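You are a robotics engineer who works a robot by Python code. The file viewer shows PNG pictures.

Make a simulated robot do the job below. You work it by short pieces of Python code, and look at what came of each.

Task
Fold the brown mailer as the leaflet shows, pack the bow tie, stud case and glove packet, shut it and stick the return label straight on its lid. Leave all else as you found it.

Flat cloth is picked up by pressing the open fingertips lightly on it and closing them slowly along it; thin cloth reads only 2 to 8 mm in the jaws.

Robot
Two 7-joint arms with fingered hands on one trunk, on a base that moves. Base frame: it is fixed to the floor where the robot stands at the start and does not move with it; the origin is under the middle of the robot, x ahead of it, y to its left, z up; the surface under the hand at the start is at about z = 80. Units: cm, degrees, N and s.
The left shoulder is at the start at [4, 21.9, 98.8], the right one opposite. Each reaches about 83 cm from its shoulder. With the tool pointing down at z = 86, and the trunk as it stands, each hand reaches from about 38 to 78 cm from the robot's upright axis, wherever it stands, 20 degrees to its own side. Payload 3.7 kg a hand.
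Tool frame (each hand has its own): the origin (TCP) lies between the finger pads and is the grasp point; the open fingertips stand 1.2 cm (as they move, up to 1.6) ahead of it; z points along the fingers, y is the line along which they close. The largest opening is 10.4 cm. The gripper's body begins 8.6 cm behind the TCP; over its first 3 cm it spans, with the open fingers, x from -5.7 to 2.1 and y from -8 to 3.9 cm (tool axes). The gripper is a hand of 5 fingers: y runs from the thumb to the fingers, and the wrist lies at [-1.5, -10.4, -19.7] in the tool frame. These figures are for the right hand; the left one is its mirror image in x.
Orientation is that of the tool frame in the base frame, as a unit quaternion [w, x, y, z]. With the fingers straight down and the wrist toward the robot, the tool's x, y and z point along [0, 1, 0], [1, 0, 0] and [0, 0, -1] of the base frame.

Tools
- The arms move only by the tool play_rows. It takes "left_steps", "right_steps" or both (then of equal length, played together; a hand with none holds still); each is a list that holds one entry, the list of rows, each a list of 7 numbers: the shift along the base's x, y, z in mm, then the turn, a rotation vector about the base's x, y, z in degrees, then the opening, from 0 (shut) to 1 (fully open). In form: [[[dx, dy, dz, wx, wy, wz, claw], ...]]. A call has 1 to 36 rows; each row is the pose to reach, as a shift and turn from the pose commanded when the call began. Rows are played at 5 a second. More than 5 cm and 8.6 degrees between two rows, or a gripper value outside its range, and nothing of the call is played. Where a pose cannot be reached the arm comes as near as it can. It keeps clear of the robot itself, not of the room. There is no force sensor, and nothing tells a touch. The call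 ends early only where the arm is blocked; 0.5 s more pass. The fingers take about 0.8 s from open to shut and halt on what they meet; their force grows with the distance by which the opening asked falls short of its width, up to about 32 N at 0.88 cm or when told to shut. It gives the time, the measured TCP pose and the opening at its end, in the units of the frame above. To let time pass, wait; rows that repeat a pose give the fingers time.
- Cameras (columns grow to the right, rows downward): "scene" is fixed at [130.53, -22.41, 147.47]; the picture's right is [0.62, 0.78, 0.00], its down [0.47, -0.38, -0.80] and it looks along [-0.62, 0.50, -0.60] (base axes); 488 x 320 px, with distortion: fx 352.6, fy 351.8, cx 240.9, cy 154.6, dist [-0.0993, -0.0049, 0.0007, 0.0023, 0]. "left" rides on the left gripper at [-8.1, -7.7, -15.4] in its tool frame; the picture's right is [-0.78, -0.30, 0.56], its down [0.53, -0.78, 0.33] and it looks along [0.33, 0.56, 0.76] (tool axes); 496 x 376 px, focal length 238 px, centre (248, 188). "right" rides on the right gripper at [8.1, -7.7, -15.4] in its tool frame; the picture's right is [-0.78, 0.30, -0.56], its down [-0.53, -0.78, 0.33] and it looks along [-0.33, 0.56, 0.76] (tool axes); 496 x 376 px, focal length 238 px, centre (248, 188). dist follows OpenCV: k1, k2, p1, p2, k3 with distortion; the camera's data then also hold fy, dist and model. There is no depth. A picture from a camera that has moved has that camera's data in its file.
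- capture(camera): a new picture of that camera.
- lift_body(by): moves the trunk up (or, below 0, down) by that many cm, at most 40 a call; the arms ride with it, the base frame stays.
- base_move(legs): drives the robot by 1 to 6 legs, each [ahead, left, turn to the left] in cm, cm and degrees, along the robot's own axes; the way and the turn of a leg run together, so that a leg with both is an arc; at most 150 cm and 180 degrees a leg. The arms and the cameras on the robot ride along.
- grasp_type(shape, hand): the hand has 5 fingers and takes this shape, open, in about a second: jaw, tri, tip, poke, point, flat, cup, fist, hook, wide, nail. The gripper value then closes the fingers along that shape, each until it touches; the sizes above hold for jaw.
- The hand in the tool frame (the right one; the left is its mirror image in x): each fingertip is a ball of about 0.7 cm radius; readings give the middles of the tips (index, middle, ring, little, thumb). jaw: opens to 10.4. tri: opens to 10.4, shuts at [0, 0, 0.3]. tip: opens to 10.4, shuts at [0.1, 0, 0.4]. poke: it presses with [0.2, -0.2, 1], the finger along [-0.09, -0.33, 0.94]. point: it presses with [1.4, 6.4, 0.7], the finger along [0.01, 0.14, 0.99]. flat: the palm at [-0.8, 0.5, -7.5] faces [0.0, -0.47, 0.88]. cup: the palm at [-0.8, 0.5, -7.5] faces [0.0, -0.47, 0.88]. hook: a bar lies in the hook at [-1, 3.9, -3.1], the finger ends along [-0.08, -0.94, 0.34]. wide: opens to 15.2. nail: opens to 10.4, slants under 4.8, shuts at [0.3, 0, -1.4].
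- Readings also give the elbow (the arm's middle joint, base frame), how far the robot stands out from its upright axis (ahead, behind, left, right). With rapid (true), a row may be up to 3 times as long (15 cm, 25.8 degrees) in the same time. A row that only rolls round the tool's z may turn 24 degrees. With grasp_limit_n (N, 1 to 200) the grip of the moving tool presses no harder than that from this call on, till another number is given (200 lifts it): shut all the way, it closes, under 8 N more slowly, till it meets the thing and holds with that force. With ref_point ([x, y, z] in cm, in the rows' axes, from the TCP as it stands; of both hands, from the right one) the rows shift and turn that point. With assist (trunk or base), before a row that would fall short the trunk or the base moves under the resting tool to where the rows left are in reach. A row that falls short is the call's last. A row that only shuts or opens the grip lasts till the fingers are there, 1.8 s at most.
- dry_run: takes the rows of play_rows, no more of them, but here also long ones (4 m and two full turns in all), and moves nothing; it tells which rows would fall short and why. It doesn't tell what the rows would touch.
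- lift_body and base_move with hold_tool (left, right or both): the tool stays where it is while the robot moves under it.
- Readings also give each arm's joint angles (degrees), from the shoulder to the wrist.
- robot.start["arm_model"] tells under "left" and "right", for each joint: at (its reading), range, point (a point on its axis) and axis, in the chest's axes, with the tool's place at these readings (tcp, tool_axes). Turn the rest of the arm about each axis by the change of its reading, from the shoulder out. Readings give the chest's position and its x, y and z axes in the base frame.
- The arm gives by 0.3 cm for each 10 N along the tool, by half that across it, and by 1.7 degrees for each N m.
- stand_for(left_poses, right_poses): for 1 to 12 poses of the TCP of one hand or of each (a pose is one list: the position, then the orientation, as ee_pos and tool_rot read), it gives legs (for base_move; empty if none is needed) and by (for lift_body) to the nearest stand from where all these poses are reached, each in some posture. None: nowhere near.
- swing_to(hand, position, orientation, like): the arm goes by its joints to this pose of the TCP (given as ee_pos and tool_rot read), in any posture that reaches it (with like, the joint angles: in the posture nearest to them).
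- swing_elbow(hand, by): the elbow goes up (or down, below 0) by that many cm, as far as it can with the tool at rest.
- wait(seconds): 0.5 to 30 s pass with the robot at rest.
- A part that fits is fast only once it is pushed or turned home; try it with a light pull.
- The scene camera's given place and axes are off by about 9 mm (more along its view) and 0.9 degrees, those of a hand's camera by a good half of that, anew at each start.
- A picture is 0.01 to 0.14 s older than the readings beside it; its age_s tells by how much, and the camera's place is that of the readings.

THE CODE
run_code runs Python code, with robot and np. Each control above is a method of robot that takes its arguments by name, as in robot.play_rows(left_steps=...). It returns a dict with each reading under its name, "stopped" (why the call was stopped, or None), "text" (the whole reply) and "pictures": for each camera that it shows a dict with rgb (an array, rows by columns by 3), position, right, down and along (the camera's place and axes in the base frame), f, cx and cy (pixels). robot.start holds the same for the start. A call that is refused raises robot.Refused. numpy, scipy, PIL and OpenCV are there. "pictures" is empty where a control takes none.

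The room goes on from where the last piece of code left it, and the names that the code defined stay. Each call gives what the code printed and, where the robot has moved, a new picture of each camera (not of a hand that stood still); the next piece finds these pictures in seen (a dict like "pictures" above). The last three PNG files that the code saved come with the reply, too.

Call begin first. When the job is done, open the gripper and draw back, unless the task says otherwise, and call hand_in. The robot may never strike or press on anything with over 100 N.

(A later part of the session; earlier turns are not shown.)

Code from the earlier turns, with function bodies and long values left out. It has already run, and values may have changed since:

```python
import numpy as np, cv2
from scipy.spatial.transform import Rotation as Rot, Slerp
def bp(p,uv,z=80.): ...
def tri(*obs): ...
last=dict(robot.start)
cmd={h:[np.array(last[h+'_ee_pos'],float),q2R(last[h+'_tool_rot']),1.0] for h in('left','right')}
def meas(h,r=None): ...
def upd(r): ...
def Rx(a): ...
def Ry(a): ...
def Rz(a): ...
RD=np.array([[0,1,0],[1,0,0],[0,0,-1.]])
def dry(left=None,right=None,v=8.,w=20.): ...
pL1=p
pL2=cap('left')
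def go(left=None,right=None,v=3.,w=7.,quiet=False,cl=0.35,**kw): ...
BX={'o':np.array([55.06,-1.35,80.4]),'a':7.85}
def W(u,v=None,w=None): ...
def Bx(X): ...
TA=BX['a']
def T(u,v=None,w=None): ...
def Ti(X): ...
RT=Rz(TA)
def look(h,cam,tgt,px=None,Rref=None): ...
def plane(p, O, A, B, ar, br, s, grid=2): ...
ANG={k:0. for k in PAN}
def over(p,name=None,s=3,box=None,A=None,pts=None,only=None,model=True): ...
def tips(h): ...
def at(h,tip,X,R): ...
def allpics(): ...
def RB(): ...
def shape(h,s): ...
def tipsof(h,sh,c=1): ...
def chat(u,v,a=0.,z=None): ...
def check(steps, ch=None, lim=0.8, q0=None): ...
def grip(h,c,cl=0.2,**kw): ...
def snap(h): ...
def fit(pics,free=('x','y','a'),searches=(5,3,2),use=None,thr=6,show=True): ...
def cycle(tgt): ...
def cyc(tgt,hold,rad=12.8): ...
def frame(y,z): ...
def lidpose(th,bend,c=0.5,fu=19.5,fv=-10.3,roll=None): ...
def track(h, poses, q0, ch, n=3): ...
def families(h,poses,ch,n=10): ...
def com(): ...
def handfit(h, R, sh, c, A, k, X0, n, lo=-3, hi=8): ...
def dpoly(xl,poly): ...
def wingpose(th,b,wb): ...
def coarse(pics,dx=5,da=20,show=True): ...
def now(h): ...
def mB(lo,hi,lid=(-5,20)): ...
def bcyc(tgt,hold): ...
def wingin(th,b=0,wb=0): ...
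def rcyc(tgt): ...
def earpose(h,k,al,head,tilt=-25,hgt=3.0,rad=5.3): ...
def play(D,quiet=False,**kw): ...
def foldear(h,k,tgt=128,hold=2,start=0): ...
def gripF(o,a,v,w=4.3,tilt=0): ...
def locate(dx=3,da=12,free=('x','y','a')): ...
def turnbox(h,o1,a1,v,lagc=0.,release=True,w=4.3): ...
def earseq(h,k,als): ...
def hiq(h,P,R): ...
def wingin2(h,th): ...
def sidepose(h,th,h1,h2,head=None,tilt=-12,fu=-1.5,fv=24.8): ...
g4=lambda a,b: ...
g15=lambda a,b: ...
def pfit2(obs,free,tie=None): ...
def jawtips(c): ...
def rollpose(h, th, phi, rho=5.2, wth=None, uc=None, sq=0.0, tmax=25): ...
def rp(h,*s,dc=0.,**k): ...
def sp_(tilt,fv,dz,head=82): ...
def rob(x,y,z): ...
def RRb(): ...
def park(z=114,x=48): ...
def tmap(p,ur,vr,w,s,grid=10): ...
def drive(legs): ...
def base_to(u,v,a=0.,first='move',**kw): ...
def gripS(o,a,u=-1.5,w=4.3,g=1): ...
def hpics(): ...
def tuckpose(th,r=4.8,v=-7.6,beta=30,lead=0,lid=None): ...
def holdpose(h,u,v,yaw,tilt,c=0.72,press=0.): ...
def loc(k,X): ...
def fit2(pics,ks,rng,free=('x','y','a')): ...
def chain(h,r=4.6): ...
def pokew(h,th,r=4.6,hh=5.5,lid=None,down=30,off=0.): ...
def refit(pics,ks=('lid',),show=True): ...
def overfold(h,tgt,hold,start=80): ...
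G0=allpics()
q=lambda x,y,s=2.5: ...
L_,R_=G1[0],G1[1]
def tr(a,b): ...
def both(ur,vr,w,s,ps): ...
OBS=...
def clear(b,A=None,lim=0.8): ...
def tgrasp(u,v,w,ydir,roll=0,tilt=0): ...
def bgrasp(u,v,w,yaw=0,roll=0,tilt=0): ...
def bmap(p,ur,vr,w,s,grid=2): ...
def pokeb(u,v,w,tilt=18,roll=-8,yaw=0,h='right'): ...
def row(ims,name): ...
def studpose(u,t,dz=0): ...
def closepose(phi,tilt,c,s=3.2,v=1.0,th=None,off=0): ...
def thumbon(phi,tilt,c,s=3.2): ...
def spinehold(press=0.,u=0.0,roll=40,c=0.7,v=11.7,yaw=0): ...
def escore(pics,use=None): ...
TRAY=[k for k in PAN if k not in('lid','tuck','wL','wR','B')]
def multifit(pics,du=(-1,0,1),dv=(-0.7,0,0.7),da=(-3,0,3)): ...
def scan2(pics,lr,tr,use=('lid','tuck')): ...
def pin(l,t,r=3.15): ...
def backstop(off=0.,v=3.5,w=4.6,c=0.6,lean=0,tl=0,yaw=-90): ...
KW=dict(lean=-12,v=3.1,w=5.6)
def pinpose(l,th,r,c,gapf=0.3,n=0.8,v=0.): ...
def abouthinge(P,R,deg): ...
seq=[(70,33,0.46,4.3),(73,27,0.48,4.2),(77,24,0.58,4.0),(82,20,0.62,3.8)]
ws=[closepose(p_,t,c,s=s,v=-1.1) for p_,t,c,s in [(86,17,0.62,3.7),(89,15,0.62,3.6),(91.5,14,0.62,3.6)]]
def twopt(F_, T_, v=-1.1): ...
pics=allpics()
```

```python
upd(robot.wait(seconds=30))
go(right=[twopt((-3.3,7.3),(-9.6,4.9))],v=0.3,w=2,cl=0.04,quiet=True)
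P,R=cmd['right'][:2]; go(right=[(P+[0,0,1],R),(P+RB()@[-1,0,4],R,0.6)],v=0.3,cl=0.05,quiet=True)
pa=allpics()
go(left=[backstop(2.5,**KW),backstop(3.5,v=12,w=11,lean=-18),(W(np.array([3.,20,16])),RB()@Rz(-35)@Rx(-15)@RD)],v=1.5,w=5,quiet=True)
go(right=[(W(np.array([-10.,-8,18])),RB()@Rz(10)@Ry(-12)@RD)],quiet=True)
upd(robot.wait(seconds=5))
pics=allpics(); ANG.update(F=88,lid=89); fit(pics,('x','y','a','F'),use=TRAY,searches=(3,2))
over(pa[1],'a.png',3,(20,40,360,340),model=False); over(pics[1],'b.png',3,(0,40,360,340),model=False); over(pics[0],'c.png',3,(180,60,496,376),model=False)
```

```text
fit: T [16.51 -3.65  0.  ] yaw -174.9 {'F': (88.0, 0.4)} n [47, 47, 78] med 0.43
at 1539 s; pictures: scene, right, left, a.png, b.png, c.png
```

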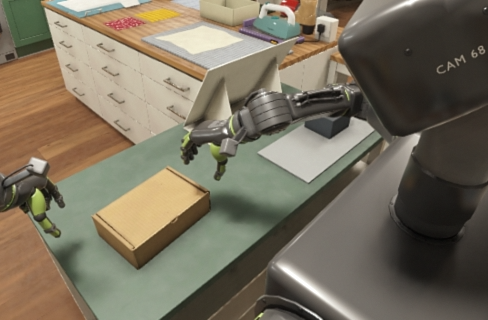

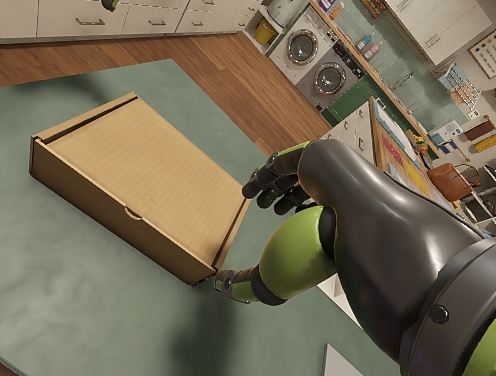

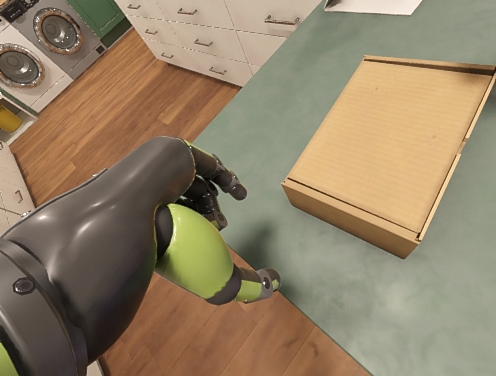

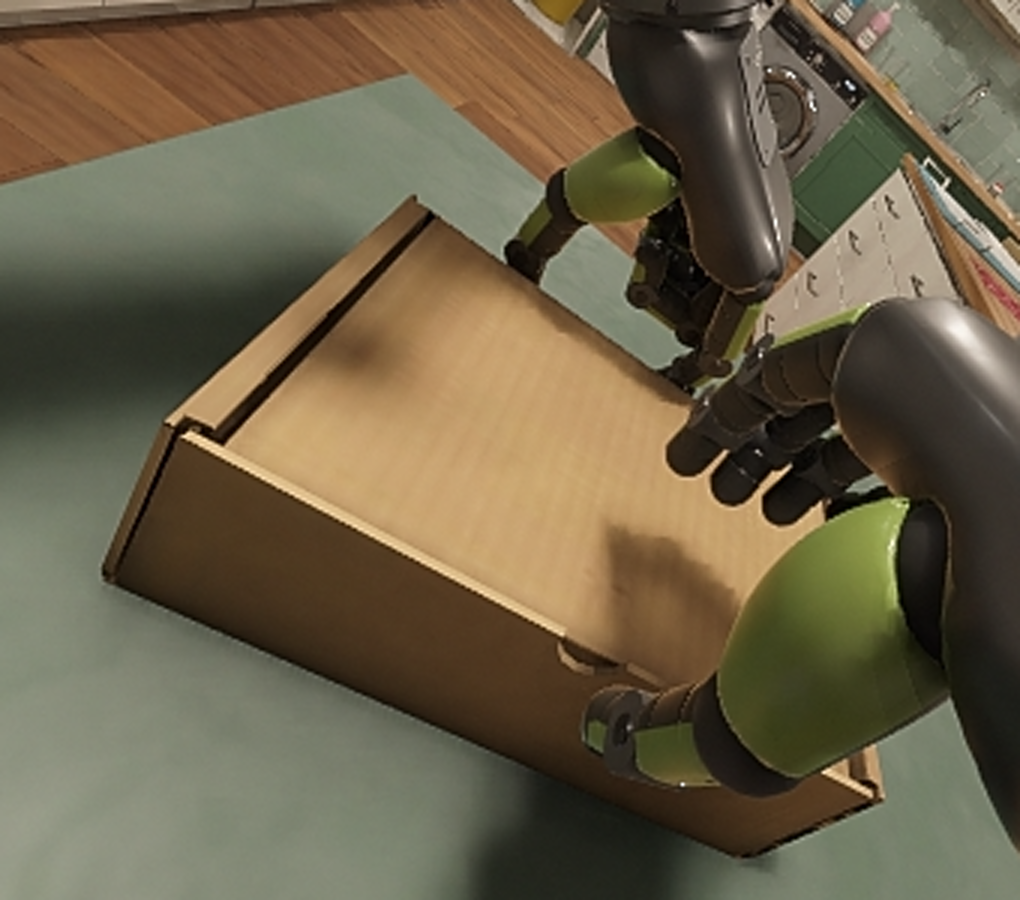

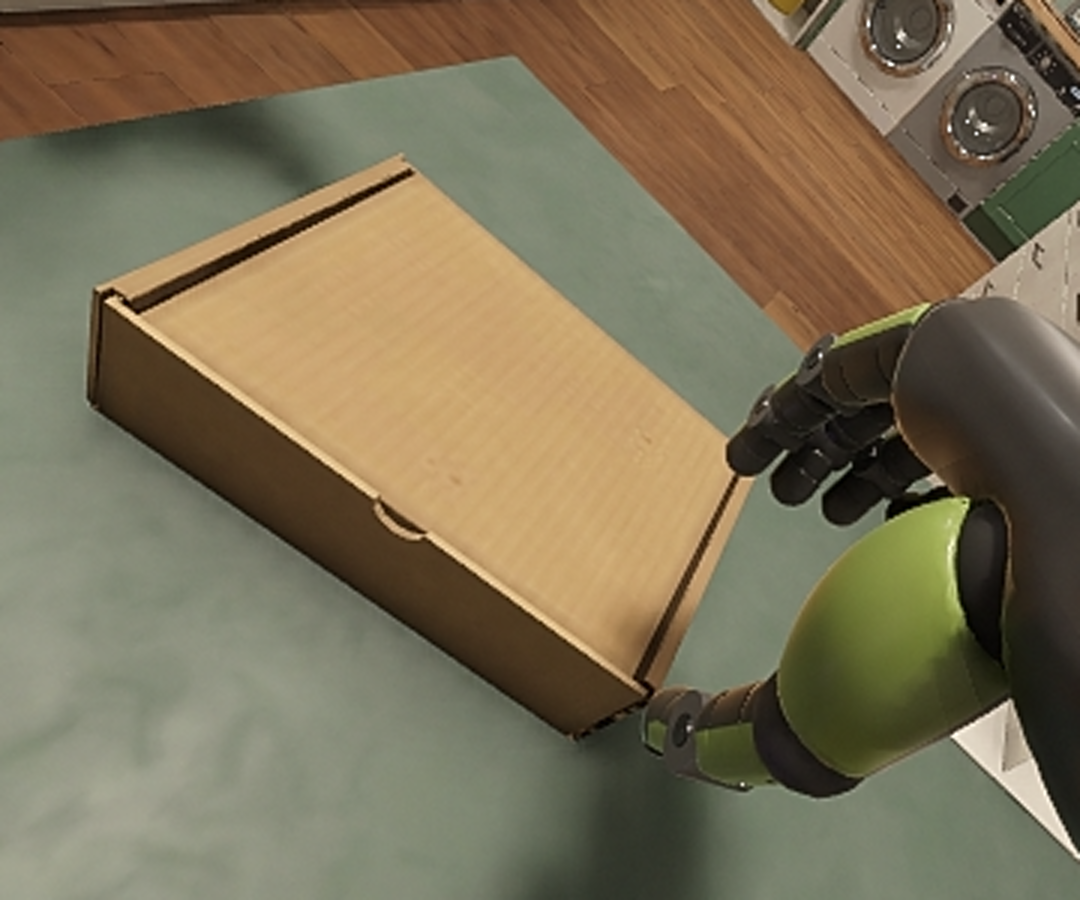

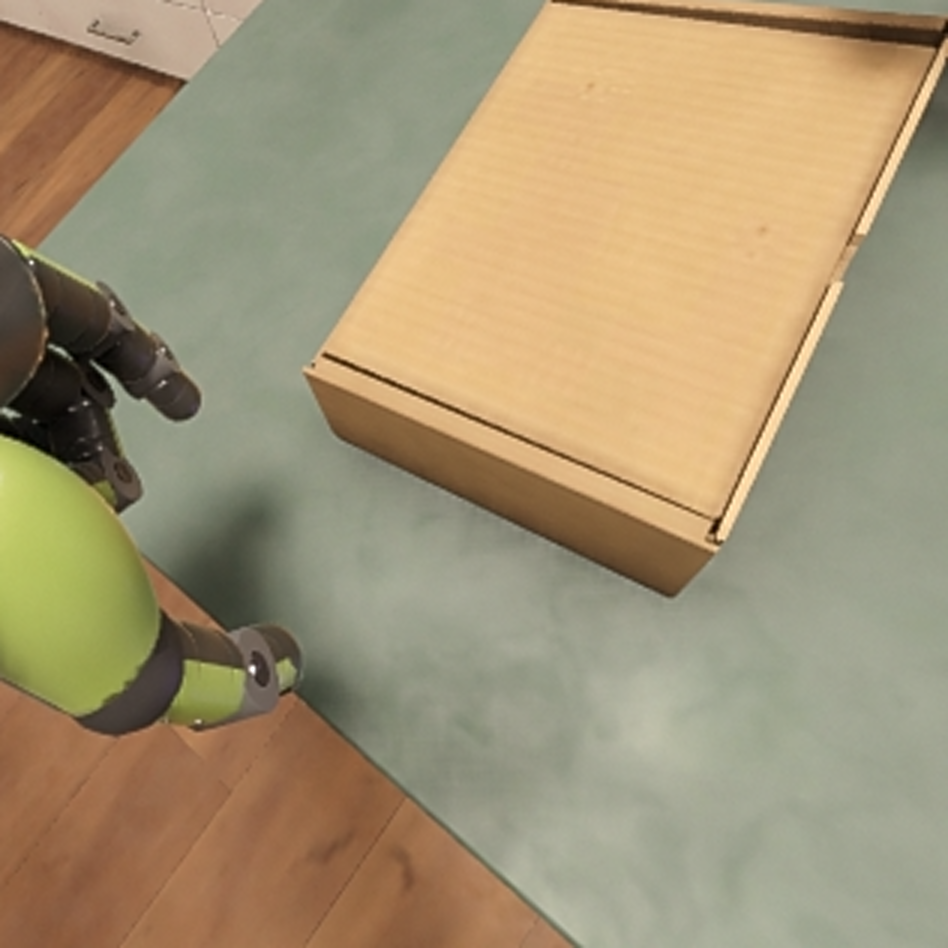

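```python
import os,glob
print(sorted(glob.glob('*.png')))
def ispic(x): return isinstance(x,dict) and 'rgb' in x
names=[]
for k,v_ in list(globals().items()):
    try:
        if ispic(v_): names.append((k,Ti(np.array(v_['position'])).round().tolist()))
        elif isinstance(v_,(list,tuple)) and len(v_) and len(v_)<20 and ispic(v_[0]): names.append((k,[Ti(np.array(x['position'])).round().tolist() for x in v_]))
        elif isinstance(v_,dict) and len(v_) and all(ispic(x) for x in v_.values()): names.append((k,list(v_.keys())))
    except Exception as e: pass
print(names)
```

```text
['a.png', 'b.png', 'c.png', 'left.png', 'right.png', 'scene.png']
[('seen', ['scene', 'right', 'left']), ('p', [34.0, 49.0, 20.0]), ('P0', ['scene', 'right', 'left']), ('pL1', [-32.0, 44.0, 47.0]), ('pL2', [-24.0, 61.0, 45.0]), ('S0', [72.0, -31.0, 67.0]), ('L0', [-30.0, 29.0, 38.0]), ('R0', [-18.0, 17.0, 40.0]), ('R_', [36.0, 66.0, 34.0]), ('pr', [34.0, -7.0, 36.0]), ('pa', [[20.0, -14.0, 19.0], [37.0, -10.0, 22.0], [73.0, -31.0, 68.0]]), ('pb', [40.0, 56.0, 25.0]), ('pics', [[24.0, -24.0, 33.0], [38.0, 1.0, 32.0], [73.0, -31.0, 68.0]]), ('ps', [73.0, -31.0, 68.0]), ('p1', [-7.0, -8.0, 16.0]), ('pl', [44.0, 32.0, 48.0]), ('G0', [[44.0, 38.0, 50.0], [44.0, 58.0, 50.0], [73.0, -31.0, 68.0]]), ('G1', [[36.0, 44.0, 33.0], [36.0, 66.0, 34.0], [73.0, -31.0, 68.0]]), ('L_', [36.0, 44.0, 33.0]), ('p2', [40.0, 56.0, 18.0]), ('pc', [40.0, 56.0, 25.0])]
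at 1539 s; pictures: none, as the robot has not moved
```

```python
e1=RT@(np.array([15.3,0,26.3])/30.4); O=T(-13.8,28,0)
I1=plane(pL1,O,-RT[:,1],-e1,(-44,2),(-32,1),28,grid=0); I2=plane(pL2,O,-RT[:,1],-e1,(-44,2),(-32,1),28,grid=0)
I1.save('a.png'); I2.save('b.png')
```

```text
at 1539 s; pictures: a.png, b.png
```

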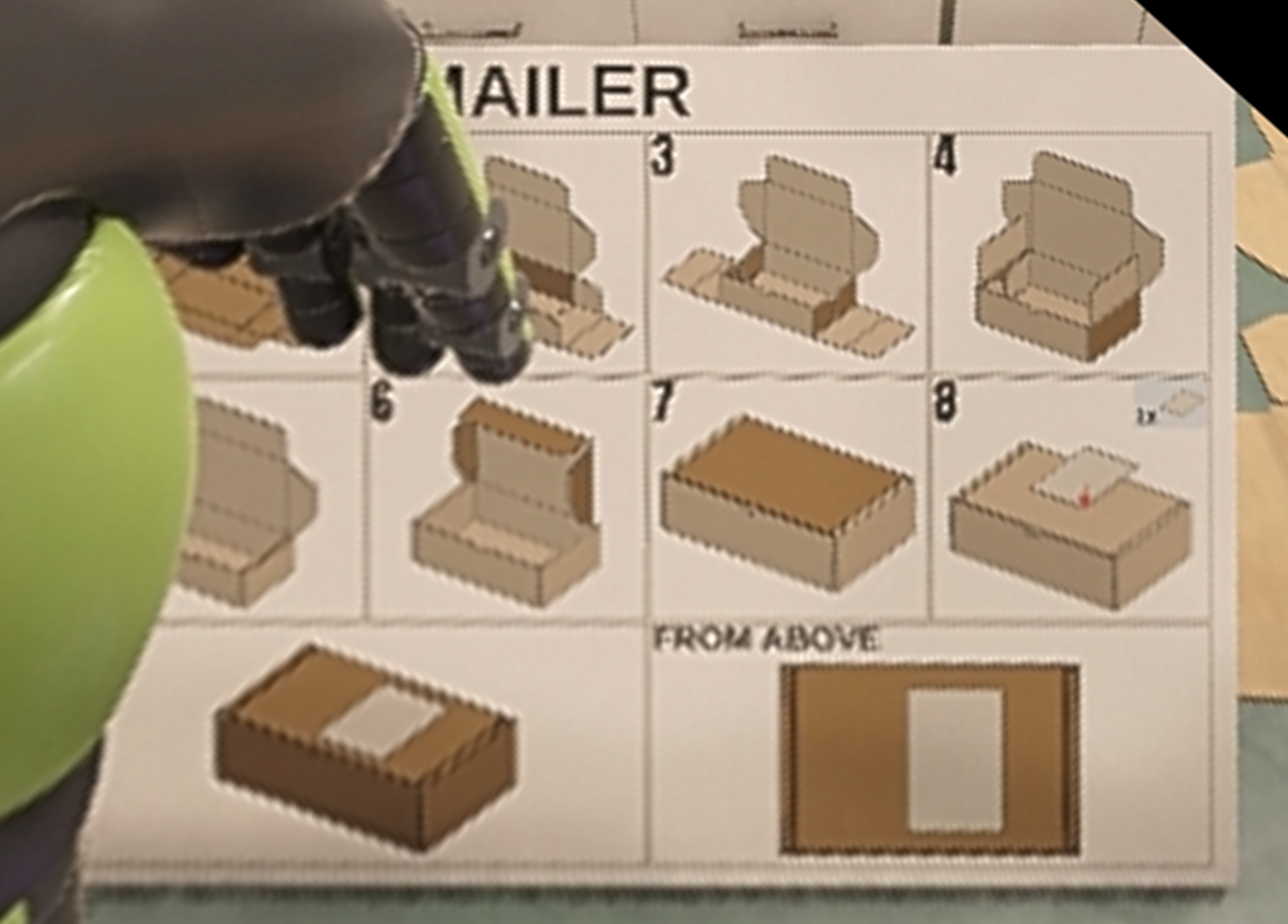

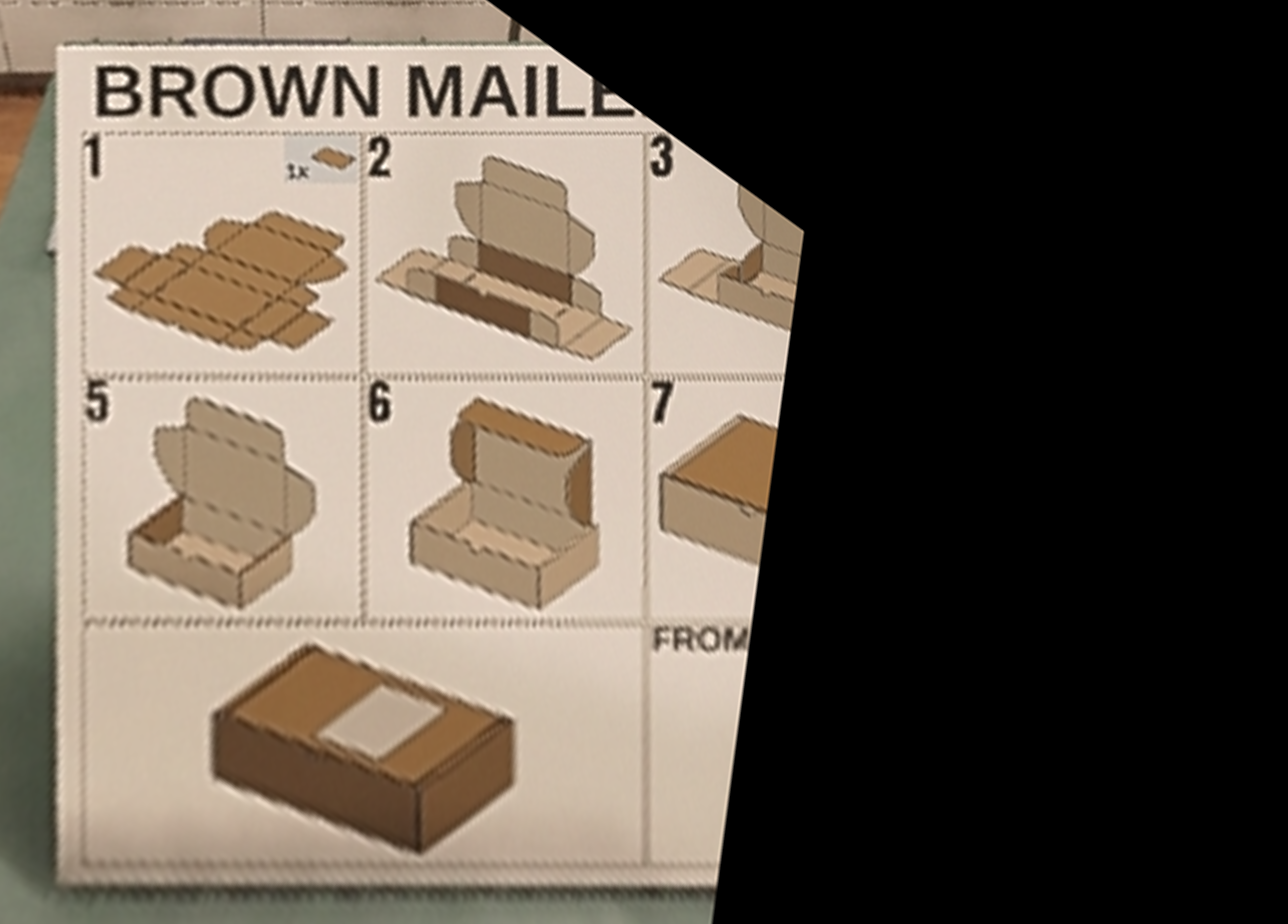

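```python
go(left=[(rob(46,20,114),RRb()@Rz(-15)@Ry(-18)@RD)],right=[(rob(46,-18,112),RRb()@Rz(15)@Ry(-18)@RD)],quiet=True)
base_to(72,62,180)
PL=look('left',T(21,46,21),T(14,63,8),Rref=RRb()@Rz(-60)@Ry(-30)@RD)
PR=look('right',T(20,82,19),T(14,65,8),Rref=RRb()@Rz(60)@Ry(-40)@RD)
print(Ti(PL[0]).round(1),Ti(PR[0]).round(1),(RT.T@PL[1]).round(2),(RT.T@PR[1]).round(2))
check([{'left':(*PL,'tip',0.6),'right':(*PR,'jaw',0.6)}],lim=5)
```

```text
base [71.6 61.3  0. ] 179.8 None {} [51.5, 34.2, 54.9, 56.4]
[ 7.6 54.1  9.9] [ 6.9 72.6  8.8] [[-0.88 -0.43 -0.19]
 [-0.47  0.8   0.37]
 [-0.01  0.41 -0.91]] [[ 0.9  -0.39 -0.18]
 [-0.43 -0.79 -0.43]
 [ 0.02  0.47 -0.88]]
0   L [55, 22, -41, 61, 91, -55, -52] {'LEAFLET': ('palm', 3.4)} R [55, 21, -33, 50, 96, -62, -67] {'LEAFLET': ('ring1', 4.7)} M('idx2', 'idx2', 10.6)
at 1546 s; pictures: scene, right, left
```

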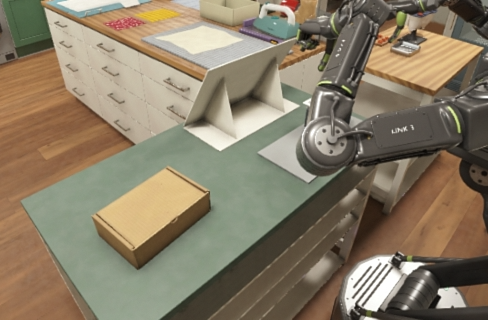

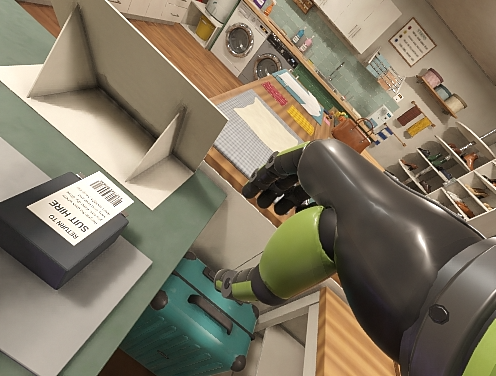

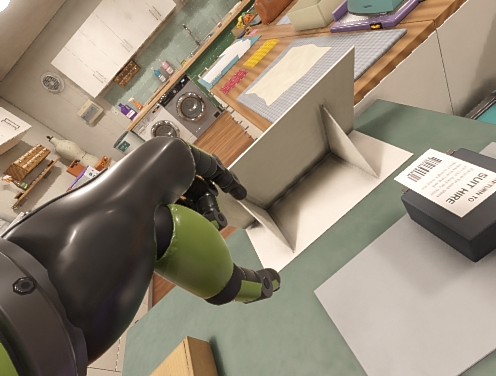

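```python
OBS['RIB1']=((-6,36.5,0),(5.5,40.5,17)); OBS['RIB2']=((-6,58,0),(5.5,62.5,17))
PR=look('right',T(19,85,19),T(14,65,8),Rref=RRb()@Rz(60)@Ry(-40)@RD)
print(Ti(PR[0]).round(1)); check([{'right':(*PR,'jaw',0.6)}],lim=8)
go(right=[(PR[0]+[0,0,14],PR[1]),PR],quiet=True); Q1=snap('right')
PR2=look('right',T(15,86,11),T(14,65,8),Rref=RRb()@Rz(70)@Ry(-65)@RD)
print(Ti(PR2[0]).round(1)); check([{'right':(*PR2,'jaw',0.6)}],lim=8); print(dry(right=[PR2]))
over(Q1,'a.png',3,(0,20,330,330),model=False)
```

```text
[ 6.8 74.   9.3]
0   R [59, 18, -28, 37, 99, -71, -77] {'table': ('th2', 6.7), 'LEAFLET': ('ring1', 4.8), 'LABEL': ('idx2', 7.1), 'RIB2': ('idx2', 7.5)}
[ 4.9 70.2  7.6]
0   R IK!4.9 [58, 11, -17, 23, 110, -84, -101] {'table': ('th2', 4.0), 'LEAFLET': ('th2', 2.8), 'LABEL': ('idx2', 7.2), 'RIB2': ('idx2', 4.3)}
right hand would fall short: row 1, 2 (row 1: the arm is stretched; short by 1.0 cm and 5.0 degrees; no clear posture reaches the last pose from here; it does with the base 10.0 cm ahead and 0.0 to the left and the trunk moved by -15.0; with assist the robot looks for a place from which the rows are in reach)
right fingertips at the last pose, as now bent (base frame): [[50.9, 66.1, 90.6], [49.2, 66.0, 90.6], [47.5, 66.3, 91.0], [46.0, 67.0, 91.9], [50.2, 70.9, 84.6]]
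at 1549 s; pictures: scene, right, a.png
```

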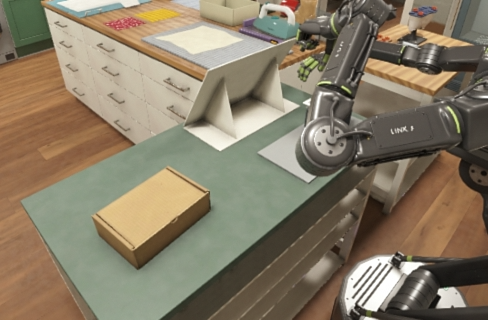

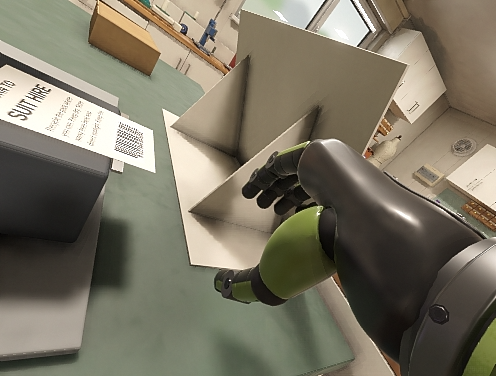

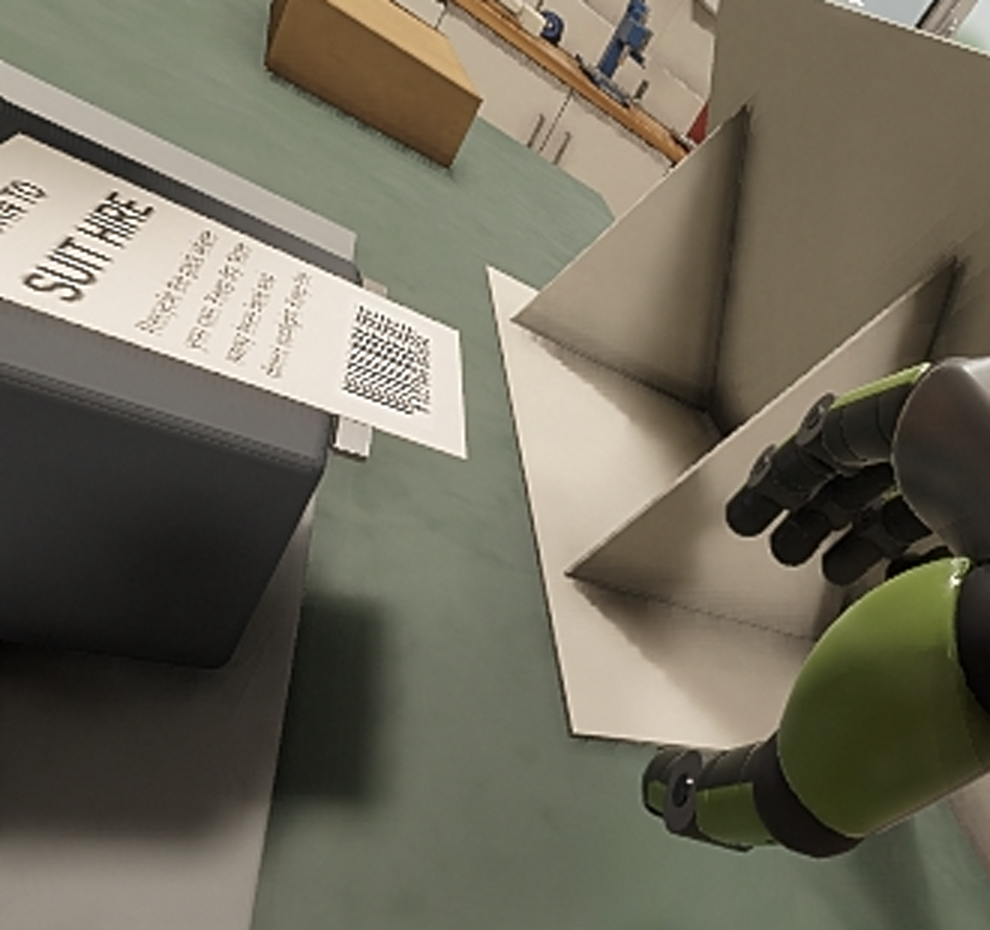

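```python
q3=lambda x,y:((x+.5)/3-.5,(y+.5)/3-.5+20)
print('lab',Ti(tri((Q1,q3(459,330)),(R_,q(521,180)))).round(2),Ti(tri((Q1,q3(467,458)),(R_,q(627,280)))).round(2),Ti(tri((Q1,q3(20,133)),(R_,q(379,315)))).round(2))
print('bar',Ti(tri((Q1,q3(368,455)),(R_,q(621,321)))).round(2))
for w in (7.8,8.0): print([Ti(bp(Q1,q3(*a),80.4+w)).round(2).tolist() for a in((335,450),(368,455),(386,288),(322,462))])
print('blk bottom',Ti(bp(Q1,q3(225,665),80.4+0.5)).round(2))
print('ribs',[Ti(bp(Q1,q3(*a),80.4)).round(1).tolist() for a in((567,574),(512,319),(572,733),(487,267),(712,410))])
print('rib tops',Ti(tri((Q1,q3(748,108)),(G0[1],(157,99)))).round(1),Ti(tri((Q1,q3(958,258)),(G0[1],(238,184)))).round(1))
print('board corner',Ti(tri((Q1,(407,64)),(G0[1],(251,168)))).round(1), Ti(tri((Q1,(241,10)),(G0[1],(124,45)))).round(1))
row([tmap(x,(10,28),(56,72),8.05,36,grid=2) for x in (R_,Q1)],'a.png')
```

```text
lab [12.78 60.34  8.1 ] [12.85 67.88  8.01] [24.08 60.18  8.1 ]
bar [15.28 68.96  7.91]
[[16.0, 69.05, 7.8], [15.27, 68.84, 7.8], [15.1, 58.86, 7.8], [16.23, 69.66, 7.8]]
[[16.05, 69.33, 8.0], [15.33, 69.13, 8.0], [15.16, 59.33, 8.0], [16.27, 69.93, 8.0]]
blk bottom [16.18 69.66  0.5 ]
ribs [[4.3, 61.8, 0.0], [4.3, 36.3, 0.0], [5.6, 70.2, 0.0], [5.5, 28.7, 0.0], [-14.2, 35.4, 0.0]]
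rib tops [-1.9 36.7 20.2] [-0.8 62.3 19.8]
board corner [-2.7 63.7 26. ] [ 1.  28.  25.9]
at 1549 s; pictures: a.png
```

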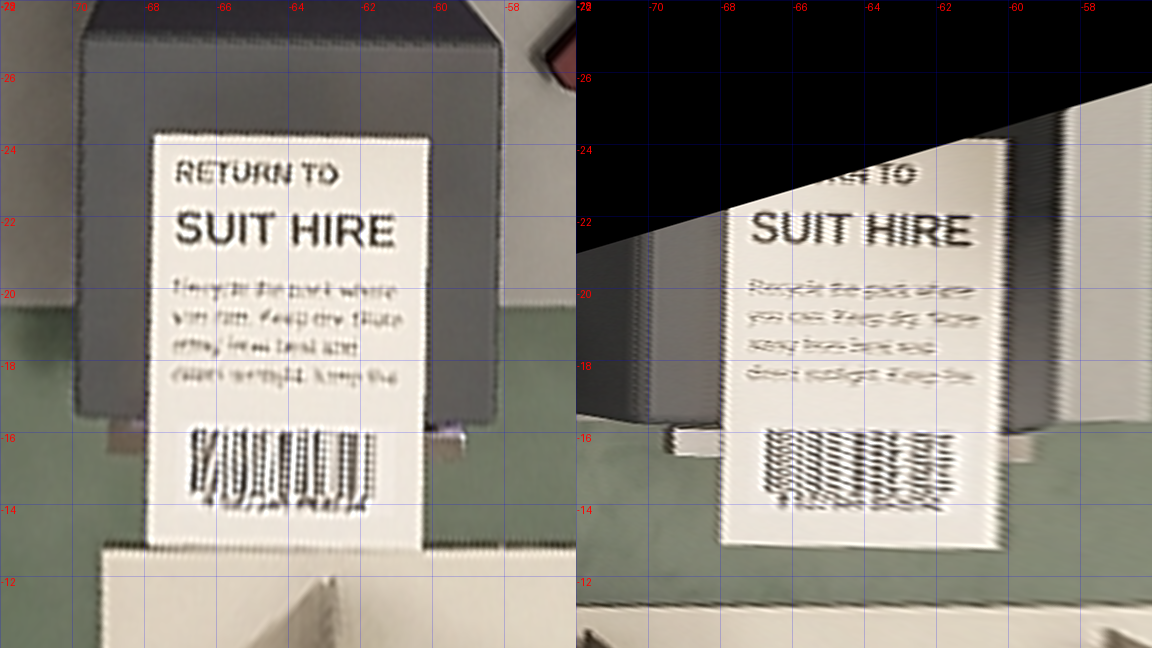

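```python
go(right=[(PR[0]+RT@[8,4,12],PR[1]),(rob(46,-18,112),RRb()@Rz(15)@Ry(-18)@RD)],quiet=True)
OBS.clear(); OBS.update(BLOCK=((16.2,58.2,0),(27.1,69.8,8.0)),BAR=((15.3,59.1,7.5),(16.2,69.1,7.95)),LABEL=((12.8,60.25,8.04),(24.15,67.85,8.1)),MAT=((14.9,36,-0.3),(34.7,77,0.5)),RIB1=((-6,35.8,0),(4.3,36.8,12)),RIB2=((-6,61.3,0),(4.3,62.3,12)))
def labgrip(h,pitch,yaw=0,u=13.85,dep=1.6):
    g=1 if h=='left' else -1; v=(60.25+dep) if g>0 else (67.85-dep)
    R=RT@Rz(g*(90-yaw))@Ry(pitch-90)@RD
    return at(h,[0,-0.05,0.35],T(u,v,8.07),R),R
for h,chs in(('left',[(68,40,160,106),(68,28,150,106),(68,40,160,100)]),('right',[(68,75,190,104),(68,76,205,100)])):
  for c_ in chs:
    for pitch,yaw in((22,0),(22,-15)):
        print(h,c_,pitch,yaw,end=' '); check([{h:(*labgrip(h,pitch,yaw),'tip',0.2)}],chat(*c_),lim=1.5,q0={h:[40,20,-10,70,80,-50,-40]})
print(robot.start['arm_model']['left']['range'])
```

```text
left (68, 40, 160, 106) 22 0 0   L [34, 3, -9, 71, 107, -60, -82] {'table': ('upper', -3.5), 'BLOCK': ('th2', 1.4), 'BAR': ('th2', 0.8), 'LABEL': ('th2', 0.6), 'MAT': ('fore', -0.4)}
left (68, 40, 160, 106) 22 -15 0   L [25, 4, -13, 86, 99, -40, -77] {'table': ('fore', -3.9), 'BLOCK': ('th2', 0.4), 'BAR': ('th2', 0.2), 'LABEL': ('th2', 0.6), 'MAT': ('fore', -1.1)}
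left (68, 28, 150, 106) 22 0 0   L [38, 0, -8, 64, 105, -51, -87] {'table': ('upper', -2.7), 'BLOCK': ('th2', 1.4), 'BAR': ('th2', 0.8), 'LABEL': ('th2', 0.6), 'MAT': ('fore', 0.4)}
left (68, 28, 150, 106) 22 -15 0   L [29, 0, -13, 79, 97, -30, -81] {'table': ('fore', -4.1), 'BLOCK': ('th2', 0.4), 'BAR': ('th2', 0.2), 'LABEL': ('th2', 0.6), 'MAT': ('fore', -0.3)}
left (68, 40, 160, 100) 22 0 0   L [38, 6, -12, 78, 105, -56, -71] {'table': ('fore', -7.1), 'BLOCK': ('th2', 1.4), 'BAR': ('th2', 0.8), 'LABEL': ('th2', 0.6), 'MAT': ('fore', -1.7)}
left (68, 40, 160, 100) 22 -15 0   L [31, 11, -20, 93, 95, -32, -61] {'table': ('fore', -6.8), 'BLOCK': ('th2', 0.4), 'BAR': ('th2', 0.2), 'LABEL': ('th2', 0.6), 'MAT': ('fore', -1.7)}
right (68, 75, 190, 104) 22 0 0   R [36, 7, -8, 73, 112, -71, -77] {'table': ('fore', 0.2), 'BLOCK': ('th2', 1.4), 'BAR': ('th2', 0.8), 'LABEL': ('th2', 0.6)}
right (68, 75, 190, 104) 22 -15 0   R [26, 8, -10, 89, 104, -52, -72] {'table': ('fore', -0.4), 'BLOCK': ('th2', 0.4), 'BAR': ('th2', 0.2), 'LABEL': ('th2', 0.6)}
right (68, 76, 205, 100) 22 0 0   R [26, 18, 6, 92, 109, -66, -64] {'table': ('fore', -1.1), 'BLOCK': ('th2', 1.4), 'BAR': ('th2', 0.8), 'LABEL': ('th2', 0.6)}
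right (68, 76, 205, 100) 22 -15 0   R [16, 19, 4, 107, 99, -47, -58] {'table': ('fore', -1.0), 'BLOCK': ('th2', 0.4), 'BAR': ('th2', 0.2), 'LABEL': ('th2', 0.6)}
[[-66.0, 170.0], [-23.0, 147.0], [-147.0, 147.0], [2.0, 144.0], [-164.0, 164.0], [-115.0, 115.0], [-172.0, 172.0]]
at 1553 s; pictures: scene, right
```

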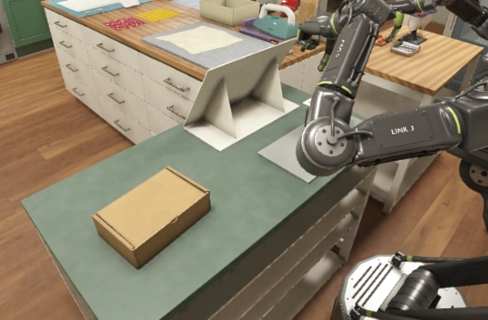

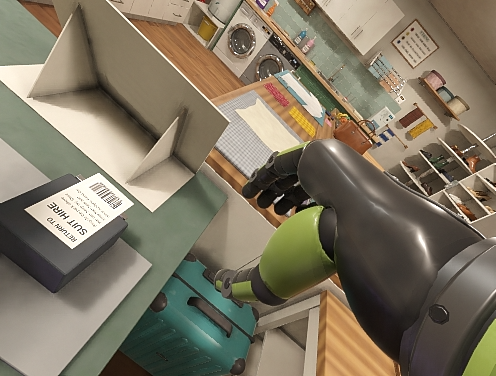

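```python
for h,chs in(('left',[(68,40,165,113),(68,34,160,113),(68,40,165,117)]),('right',[(68,76,190,113),(68,76,200,113),(68,76,200,117)])):
  for c_ in chs:
    for pitch,yaw in((24,-5),):
        print(h,c_,pitch,yaw,end=' '); check([{h:(*labgrip(h,pitch,yaw),'tip',0.2)}],chat(*c_),lim=3,q0={h:[40,20,-10,70,80,-50,-40]})
print({k:v for k,v in last.items() if 'chest' in k})
```

```text
left (68, 40, 165, 113) 24 -5 0   L [33, -3, -11, 60, 107, -59, -94] {'table': ('fore', 2.8), 'BLOCK': ('th2', 1.1), 'BAR': ('th2', 0.5), 'LABEL': ('th2', 0.5), 'MAT': ('fore', 2.1)}
left (68, 34, 160, 113) 24 -5 0   L [34, -5, -10, 58, 106, -55, -97] {'table': ('fore', 2.8), 'BLOCK': ('th2', 1.1), 'BAR': ('th2', 0.5), 'LABEL': ('th2', 0.5), 'MAT': ('fore', 2.1)}
left (68, 40, 165, 117) 24 -5 0   L [33, -4, -8, 51, 109, -63, -103] {'table': ('fore', 2.8), 'BLOCK': ('th2', 1.1), 'BAR': ('th2', 0.5), 'LABEL': ('th2', 0.5), 'MAT': ('fore', 2.1)}
right (68, 76, 190, 113) 24 -5 0   R [30, 5, -8, 66, 110, -69, -90] {'table': ('fore', 2.7), 'BLOCK': ('th2', 1.1), 'BAR': ('th2', 0.5), 'LABEL': ('th2', 0.5)}
right (68, 76, 200, 113) 24 -5 0   R [21, 11, 2, 78, 110, -68, -86] {'table': ('fore', 2.4), 'BLOCK': ('th2', 1.1), 'BAR': ('th2', 0.5), 'LABEL': ('th2', 0.5)}
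right (68, 76, 200, 117) 24 -5 0   R [21, 10, 2, 70, 111, -71, -93] {'table': ('fore', 2.8), 'BLOCK': ('th2', 1.1), 'BAR': ('th2', 0.5), 'LABEL': ('th2', 0.5)}
{'chest position': [117.73, 68.9, 116.58], 'chest axes': [[-0.991, -0.1339, -0.0016], [0.1339, -0.991, -0.0001], [-0.0016, -0.0003, 1.0]]}
at 1553 s; pictures: none, as the robot has not moved
```

```python
ANG.update(lid=90.5,tuck=90,B=91,F=88)
o0,a0=BX['o'].copy(),BX['a']
def labplace(pitch,h_extra=0.,dep=1.6,gu=1.05):
    # left hand; label centre at box (0,-2.0); far (left) long edge on the lid
    R=RB()@Rz(90)@Ry(pitch-90)@RD; s=7.6-dep; p_=np.radians(pitch)
    X=W(np.array([-5.675+gu,1.8-s*np.cos(p_),6.95+s*np.sin(p_)+h_extra])); return at('left',[0,-0.05,0.35],X,R),R
for ab,c_ in((85,(73,10,185,114)),(70,(73,10,185,114)),(70,(73,5,180,114))):
    BX['o'],BX['a']=T(17,-2,0),TA+ab
    for pitch in (22,):
        print(ab,end=' '); check([{'left':(*labplace(pitch),'tip',0.05)}],chat(*c_),lim=2,q0={'left':[20,20,-30,100,0,-50,20]})
def couple(o,a,off=0.,w=3.5):
    out={}
    for h,(u,v) in(('left',(-8.4-off,9.8)),('right',(8.4+off,-9.8))):
        X=o+Rz(a)@[u,v,w]; n=Rz(a)@[np.sign(u),0,0]
        yaw=TA+(160 if h=='left' else 200)
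        lean=Rot.from_rotvec(np.cross([0,0,1.],n)*np.radians(14)).as_matrix()
        R=lean@Rz(yaw)@RD; out[h]=(at(h,tipsof(h,'poke')[0],X,R),R)
    return out
for t in np.linspace(0,1,6):
    BX['o'],BX['a']=o0+(T(17,-2,0)-o0)*t,a0+(-110)*t; c=couple(BX['o'],BX['a'])
    check([{h:(*c[h],'poke',1) for h in c}],chat(73,-2,183,114),lim=0.6)
BX['o'],BX['a']=o0,a0
```

```text
85 0   L [-4, 2, -10, 109, 19, 1, -17] {'lid': ('th1', 0.3), 'tuck': ('th1', 1.9), 'eFR': ('th1', 0.8), 'SR': ('th1', 0.8), 'spR': ('th1', 0.4), 'IR': ('th1', 0.5), 'wR': ('th1', 0.5)}
70 0   L [6, 28, -23, 102, 36, 9, -8] {'lid': ('th1', 0.3), 'tuck': ('th1', 1.9), 'eFR': ('th1', 0.8), 'SR': ('th1', 0.8), 'spR': ('th1', 0.4), 'IR': ('th1', 0.5), 'wR': ('th1', 0.5)}
70 0   L [0, 19, -16, 107, 29, 4, -11] {'lid': ('th1', 0.3), 'tuck': ('th1', 1.9), 'eFR': ('th1', 0.8), 'SR': ('th1', 0.8), 'spR': ('th1', 0.4), 'IR': ('th1', 0.5), 'wR': ('th1', 0.5)}
0   L [45, 39, -65, 121, 18, -71, 49] {'F': ('idx2', -0.8), 'lid': ('idx2', -0.7), 'tuck': ('idx2', -0.8), 'spL': ('ring1', 0.5), 'IL': ('ring1', 0.6)} R [73, 13, -66, 46, 63, -68, 13] {'B': ('idx2', 0.2)} M('palm', 'cam', 14.6)
0   L [45, 42, -60, 113, 26, -58, 43] {'F': ('idx2', -0.8), 'lid': ('idx2', -0.9), 'tuck': ('idx2', -0.8), 'eFL': ('mid1', 0.3), 'SL': ('mid1', 0.4), 'spL': ('mid1', -0.0), 'IL': ('mid1', 0.1), 'wL': ('mid1', 0.3)} R [67, 28, -64, 68, 65, -68, 20] {'B': ('idx2', 0.2)} M('palm', 'cam', 17.6)
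0   L [50, 40, -60, 100, 38, -50, 36] {'F': ('idx2', -0.8), 'lid': ('idx2', -0.9), 'tuck': ('idx2', -0.8), 'eFL': ('idx2', 0.2), 'SL': ('mid1', -0.1), 'spL': ('mid1', -0.2), 'IL': ('idx2', -0.1), 'wL': ('idx2', -0.1)} R [60, 39, -63, 87, 64, -64, 28] {'B': ('idx2', 0.2)} M('cam', 'cam', 17.1)
0   L [57, 34, -62, 84, 52, -47, 26] {'F': ('idx2', -0.8), 'lid': ('idx2', -0.6), 'tuck': ('idx2', -0.3), 'eFL': ('idx2', -0.5), 'SL': ('idx2', -0.2), 'spL': ('idx2', -0.8), 'IL': ('idx2', -0.7), 'wL': ('idx2', 0.1)} R [53, 47, -61, 103, 57, -60, 39] {'B': ('idx2', 0.2)} M('cam', 'cam', 16.7)
0   L [63, 23, -62, 65, 62, -48, 16] {'F': ('idx2', -0.7), 'lid': ('idx2', 0.2), 'tuck': ('idx2', 0.2), 'eFL': ('idx2', -0.6), 'SL': ('idx2', -0.6), 'spL': ('idx2', -0.2), 'IL': ('idx2', -0.1)} R [46, 49, -59, 116, 44, -60, 49] {'B': ('idx2', -0.0), 'lid': ('idx1', 0.1)} M('cam', 'palm', 16.7)
0   L [68, 9, -61, 43, 67, -51, 7] {'F': ('idx2', -0.1), 'tuck': ('idx2', 0.4), 'eFL': ('idx2', 0.1), 'SL': ('idx2', 0.1), 'spL': ('idx2', 0.6), 'IL': ('idx2', 0.6)} R [40, 44, -58, 124, 28, -66, 57] {'B': ('idx2', -0.7), 'lid': ('idx2', -0.6)} M('cam', 'palm', 14.2)
at 1553 s; pictures: none, as the robot has not moved
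```

```python
def touchpose(h,o,a,off=0.,w=5.5):
    sv=BX['o'],BX['a']; BX['o'],BX['a']=o,a
    u,v,k=((-8.4,9.3,'F') if h=='left' else (8.4,-9.3,'B')); n=RB()@[np.sign(u),0,0]
    R=Rot.from_rotvec(np.cross([0,0,1.],n)*np.radians(8)).as_matrix()@Rz(TA+(160 if h=='left' else 200))@Ry(8)@RD
    P=handfit(h,R,'poke',1,ANG,k,at(h,tipsof(h,'poke')[0],W(np.array([u,v,w])),R),n,lo=-1,hi=3)+n*off
    BX['o'],BX['a']=sv; return P,R
shape('right','tip'); grip('right',0.45); shape('right','poke'); grip('left',0.45); shape('left','poke')
for h in('left','right'): print(((tips(h)-meas(h)[0])@meas(h)[1]).round(2)[0])
base_to(71,-2,183)
pics=allpics(); fit(pics,('x','y','a','F'),use=TRAY,searches=(4,3,2))
o0,a0=BX['o'].copy(),BX['a']; o1=T(18,-2,0); DA=-115
for t in np.linspace(0,1,6):
    o,a=o0+(o1-o0)*t,a0+DA*t; c={h:touchpose(h,o,a) for h in('left','right')}; BX['o'],BX['a']=o,a
    check([{h:(*c[h],'poke',1) for h in c}],lim=0.3)
BX['o'],BX['a']=o0,a0
```

```text
[-0.19  0.08  0.28]
[0.21 0.08 0.29]
base [71.4 -0.4  0. ] -176.8 None {} [50.0, 34.2, 55.1, 55.8]
fit: T [16.82 -3.78  0.  ] yaw -174.3 {'F': (87.4, 0.9)} n [50, 55, 78] med 0.29
0   L [53, 40, -69, 121, 35, -79, 49] {'F': ('idx2', 0.0)} R [72, 13, -68, 51, 61, -71, 19] {'B': ('idx2', -0.0)} M('palm', 'cam', 13.3)
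0   L [54, 44, -66, 113, 42, -69, 42] {'F': ('idx2', 0.0)} R [68, 26, -67, 72, 62, -72, 26] {'B': ('idx2', -0.0)} M('palm', 'cam', 15.6)
0   L [57, 42, -65, 100, 50, -63, 33] {'F': ('idx2', -0.0)} R [63, 36, -66, 90, 60, -72, 34] {'B': ('idx2', -0.0)} M('cam', 'cam', 13.0)
0   L [62, 34, -65, 84, 58, -61, 24] {'F': ('idx2', 0.0)} R [57, 42, -65, 106, 55, -71, 43] {'B': ('idx2', -0.0), 'lid': ('idx2', 0.2)} M('cam', 'cam', 12.9)
0   L [67, 22, -65, 65, 62, -61, 16] {'F': ('idx2', -0.0)} R [53, 43, -65, 117, 46, -74, 52] {'B': ('idx2', -0.0), 'lid': ('idx2', 0.1)} M('cam', 'palm', 14.5)
0   L [71, 8, -65, 45, 64, -62, 10] {'F': ('idx2', 0.0)} R [50, 38, -67, 124, 36, -80, 60] {'B': ('idx2', -0.0), 'lid': ('idx2', 0.1)} M('cam', 'palm', 13.3)
at 1570 s; pictures: scene, right, left
```

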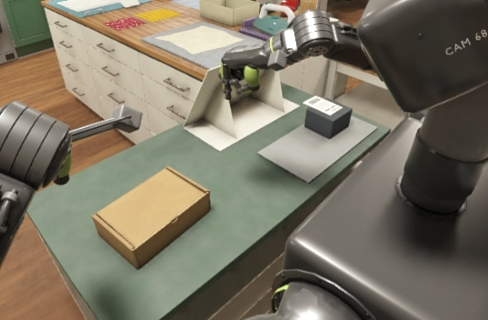

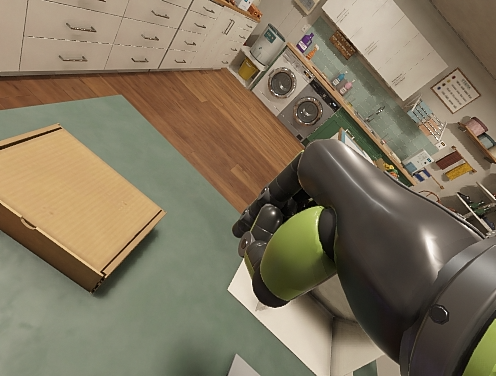

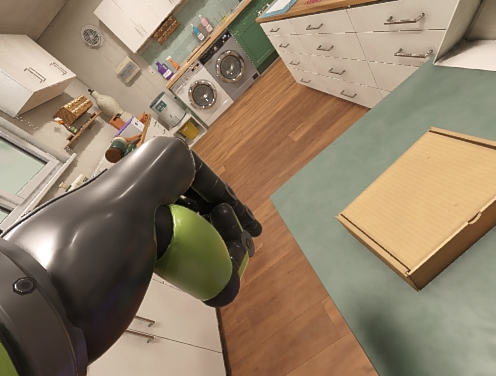

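```python
def cpl(t,off=0.):
    o,a=o0+(o1-o0)*t,a0+DA*t; return {h:touchpose(h,o,a,off) for h in('left','right')}
c=cpl(0,1.2); go(**{h:[(c[h][0]+[0,0,9],c[h][1]),(c[h][0]+[0,0,3],c[h][1])] for h in c},quiet=True); go(**{h:[c[h]] for h in c},v=1,quiet=True)
cs=[cpl(t) for t in np.linspace(0,0.5,9)]
go(**{h:[x[h] for x in cs] for h in c},v=0.6,quiet=True)
BX['o'],BX['a']=o0+(o1-o0)*.5,a0+DA*.5; pics=allpics(); multifit(pics,du=(-0.8,0,0.8),dv=(-0.8,0,0.8),da=(0,3)); fit(pics,('x','y','a'),use=TRAY,searches=(2,1.5))
print(Bx(tips('left')[0]).round(1),Bx(tips('right')[0]).round(1)); over(pics[1],'a.png',2)
```

```text
[(3883, [17.1, -3.6], np.float64(-230.5)), (3855, [17.2, -3.5], np.float64(-230.2)), (3838, [16.7, -3.5], np.float64(-230.6))]
fit: T [17.12 -3.56  0.  ] yaw -230.5 {} n [18, 17, 54] med 0.25
[-8.9  9.   5.4] [  8.5 -10.3   5.7]
at 1580 s; pictures: scene, right, left, a.png
```

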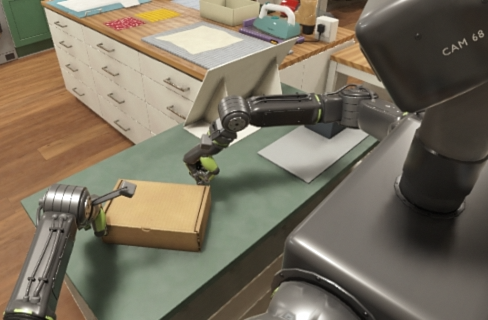

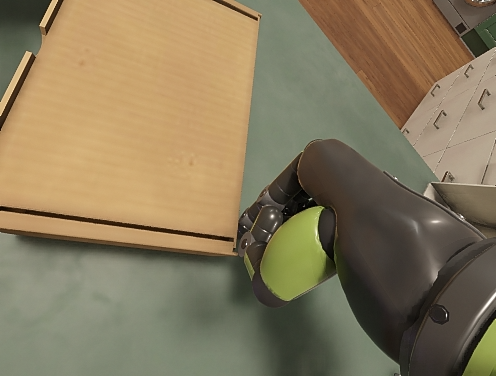

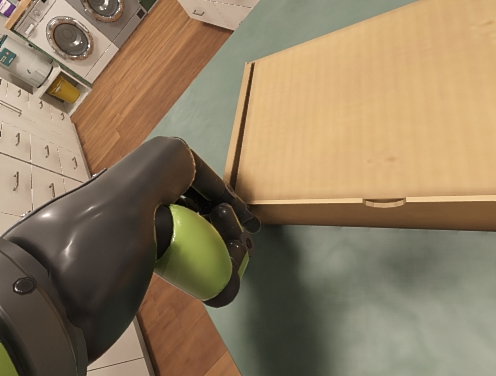

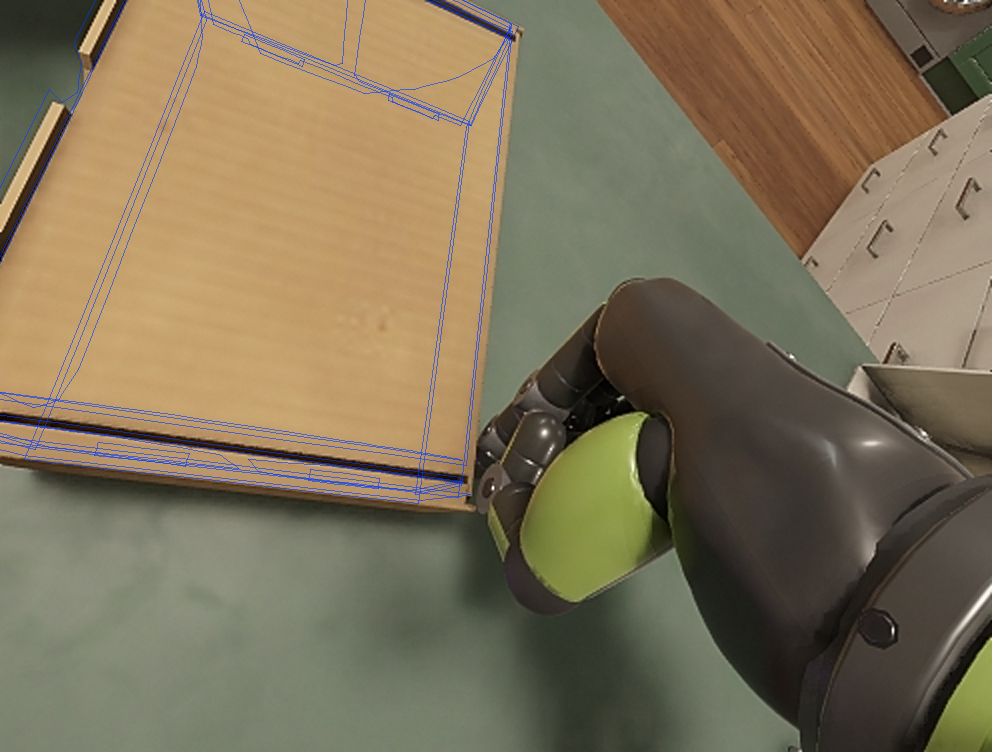

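```python
cs=[cpl(t) for t in np.linspace(0.5,1,9)[1:]]
go(**{h:[x[h] for x in cs] for h in c},v=0.6,quiet=True)
c=cpl(1,1.2); go(**{h:[c[h],(c[h][0]+[0,0,10],c[h][1])] for h in c},v=1,quiet=True)
go(left=[(rob(46,22,106),RRb()@Rz(-25)@Ry(-8)@RD)],right=[(rob(46,-18,106),RRb()@Rz(25)@Ry(-8)@RD)],quiet=True)
BX['o'],BX['a']=o1.copy(),a0+DA; pics=allpics(); multifit(pics,du=(-0.8,0,0.8),dv=(-0.8,0,0.8),da=(0,3)); fit(pics,('x','y','a','F','lid'),searches=(2,1.5))
over(pics[0],'a.png',2,only=['lid','F','B','spL','spR','SL','SR']); over(pics[1],'b.png',2,only=['lid','F','B','spL','spR','SL','SR'])
```

```text
[(8158, [17.5, -1.7], np.float64(-286.9)), (8032, [17.5, -1.7], np.float64(-287.1)), (7845, [17.2, -1.6], np.float64(-287.1))]
fit: T [17.49 -1.71  0.  ] yaw -287.1 {'F': (87.7, 0.4), 'lid': (91.2, 0.7)} n [73, 56, 93] med 0.25
at 1591 s; pictures: scene, right, left, a.png, b.png
```

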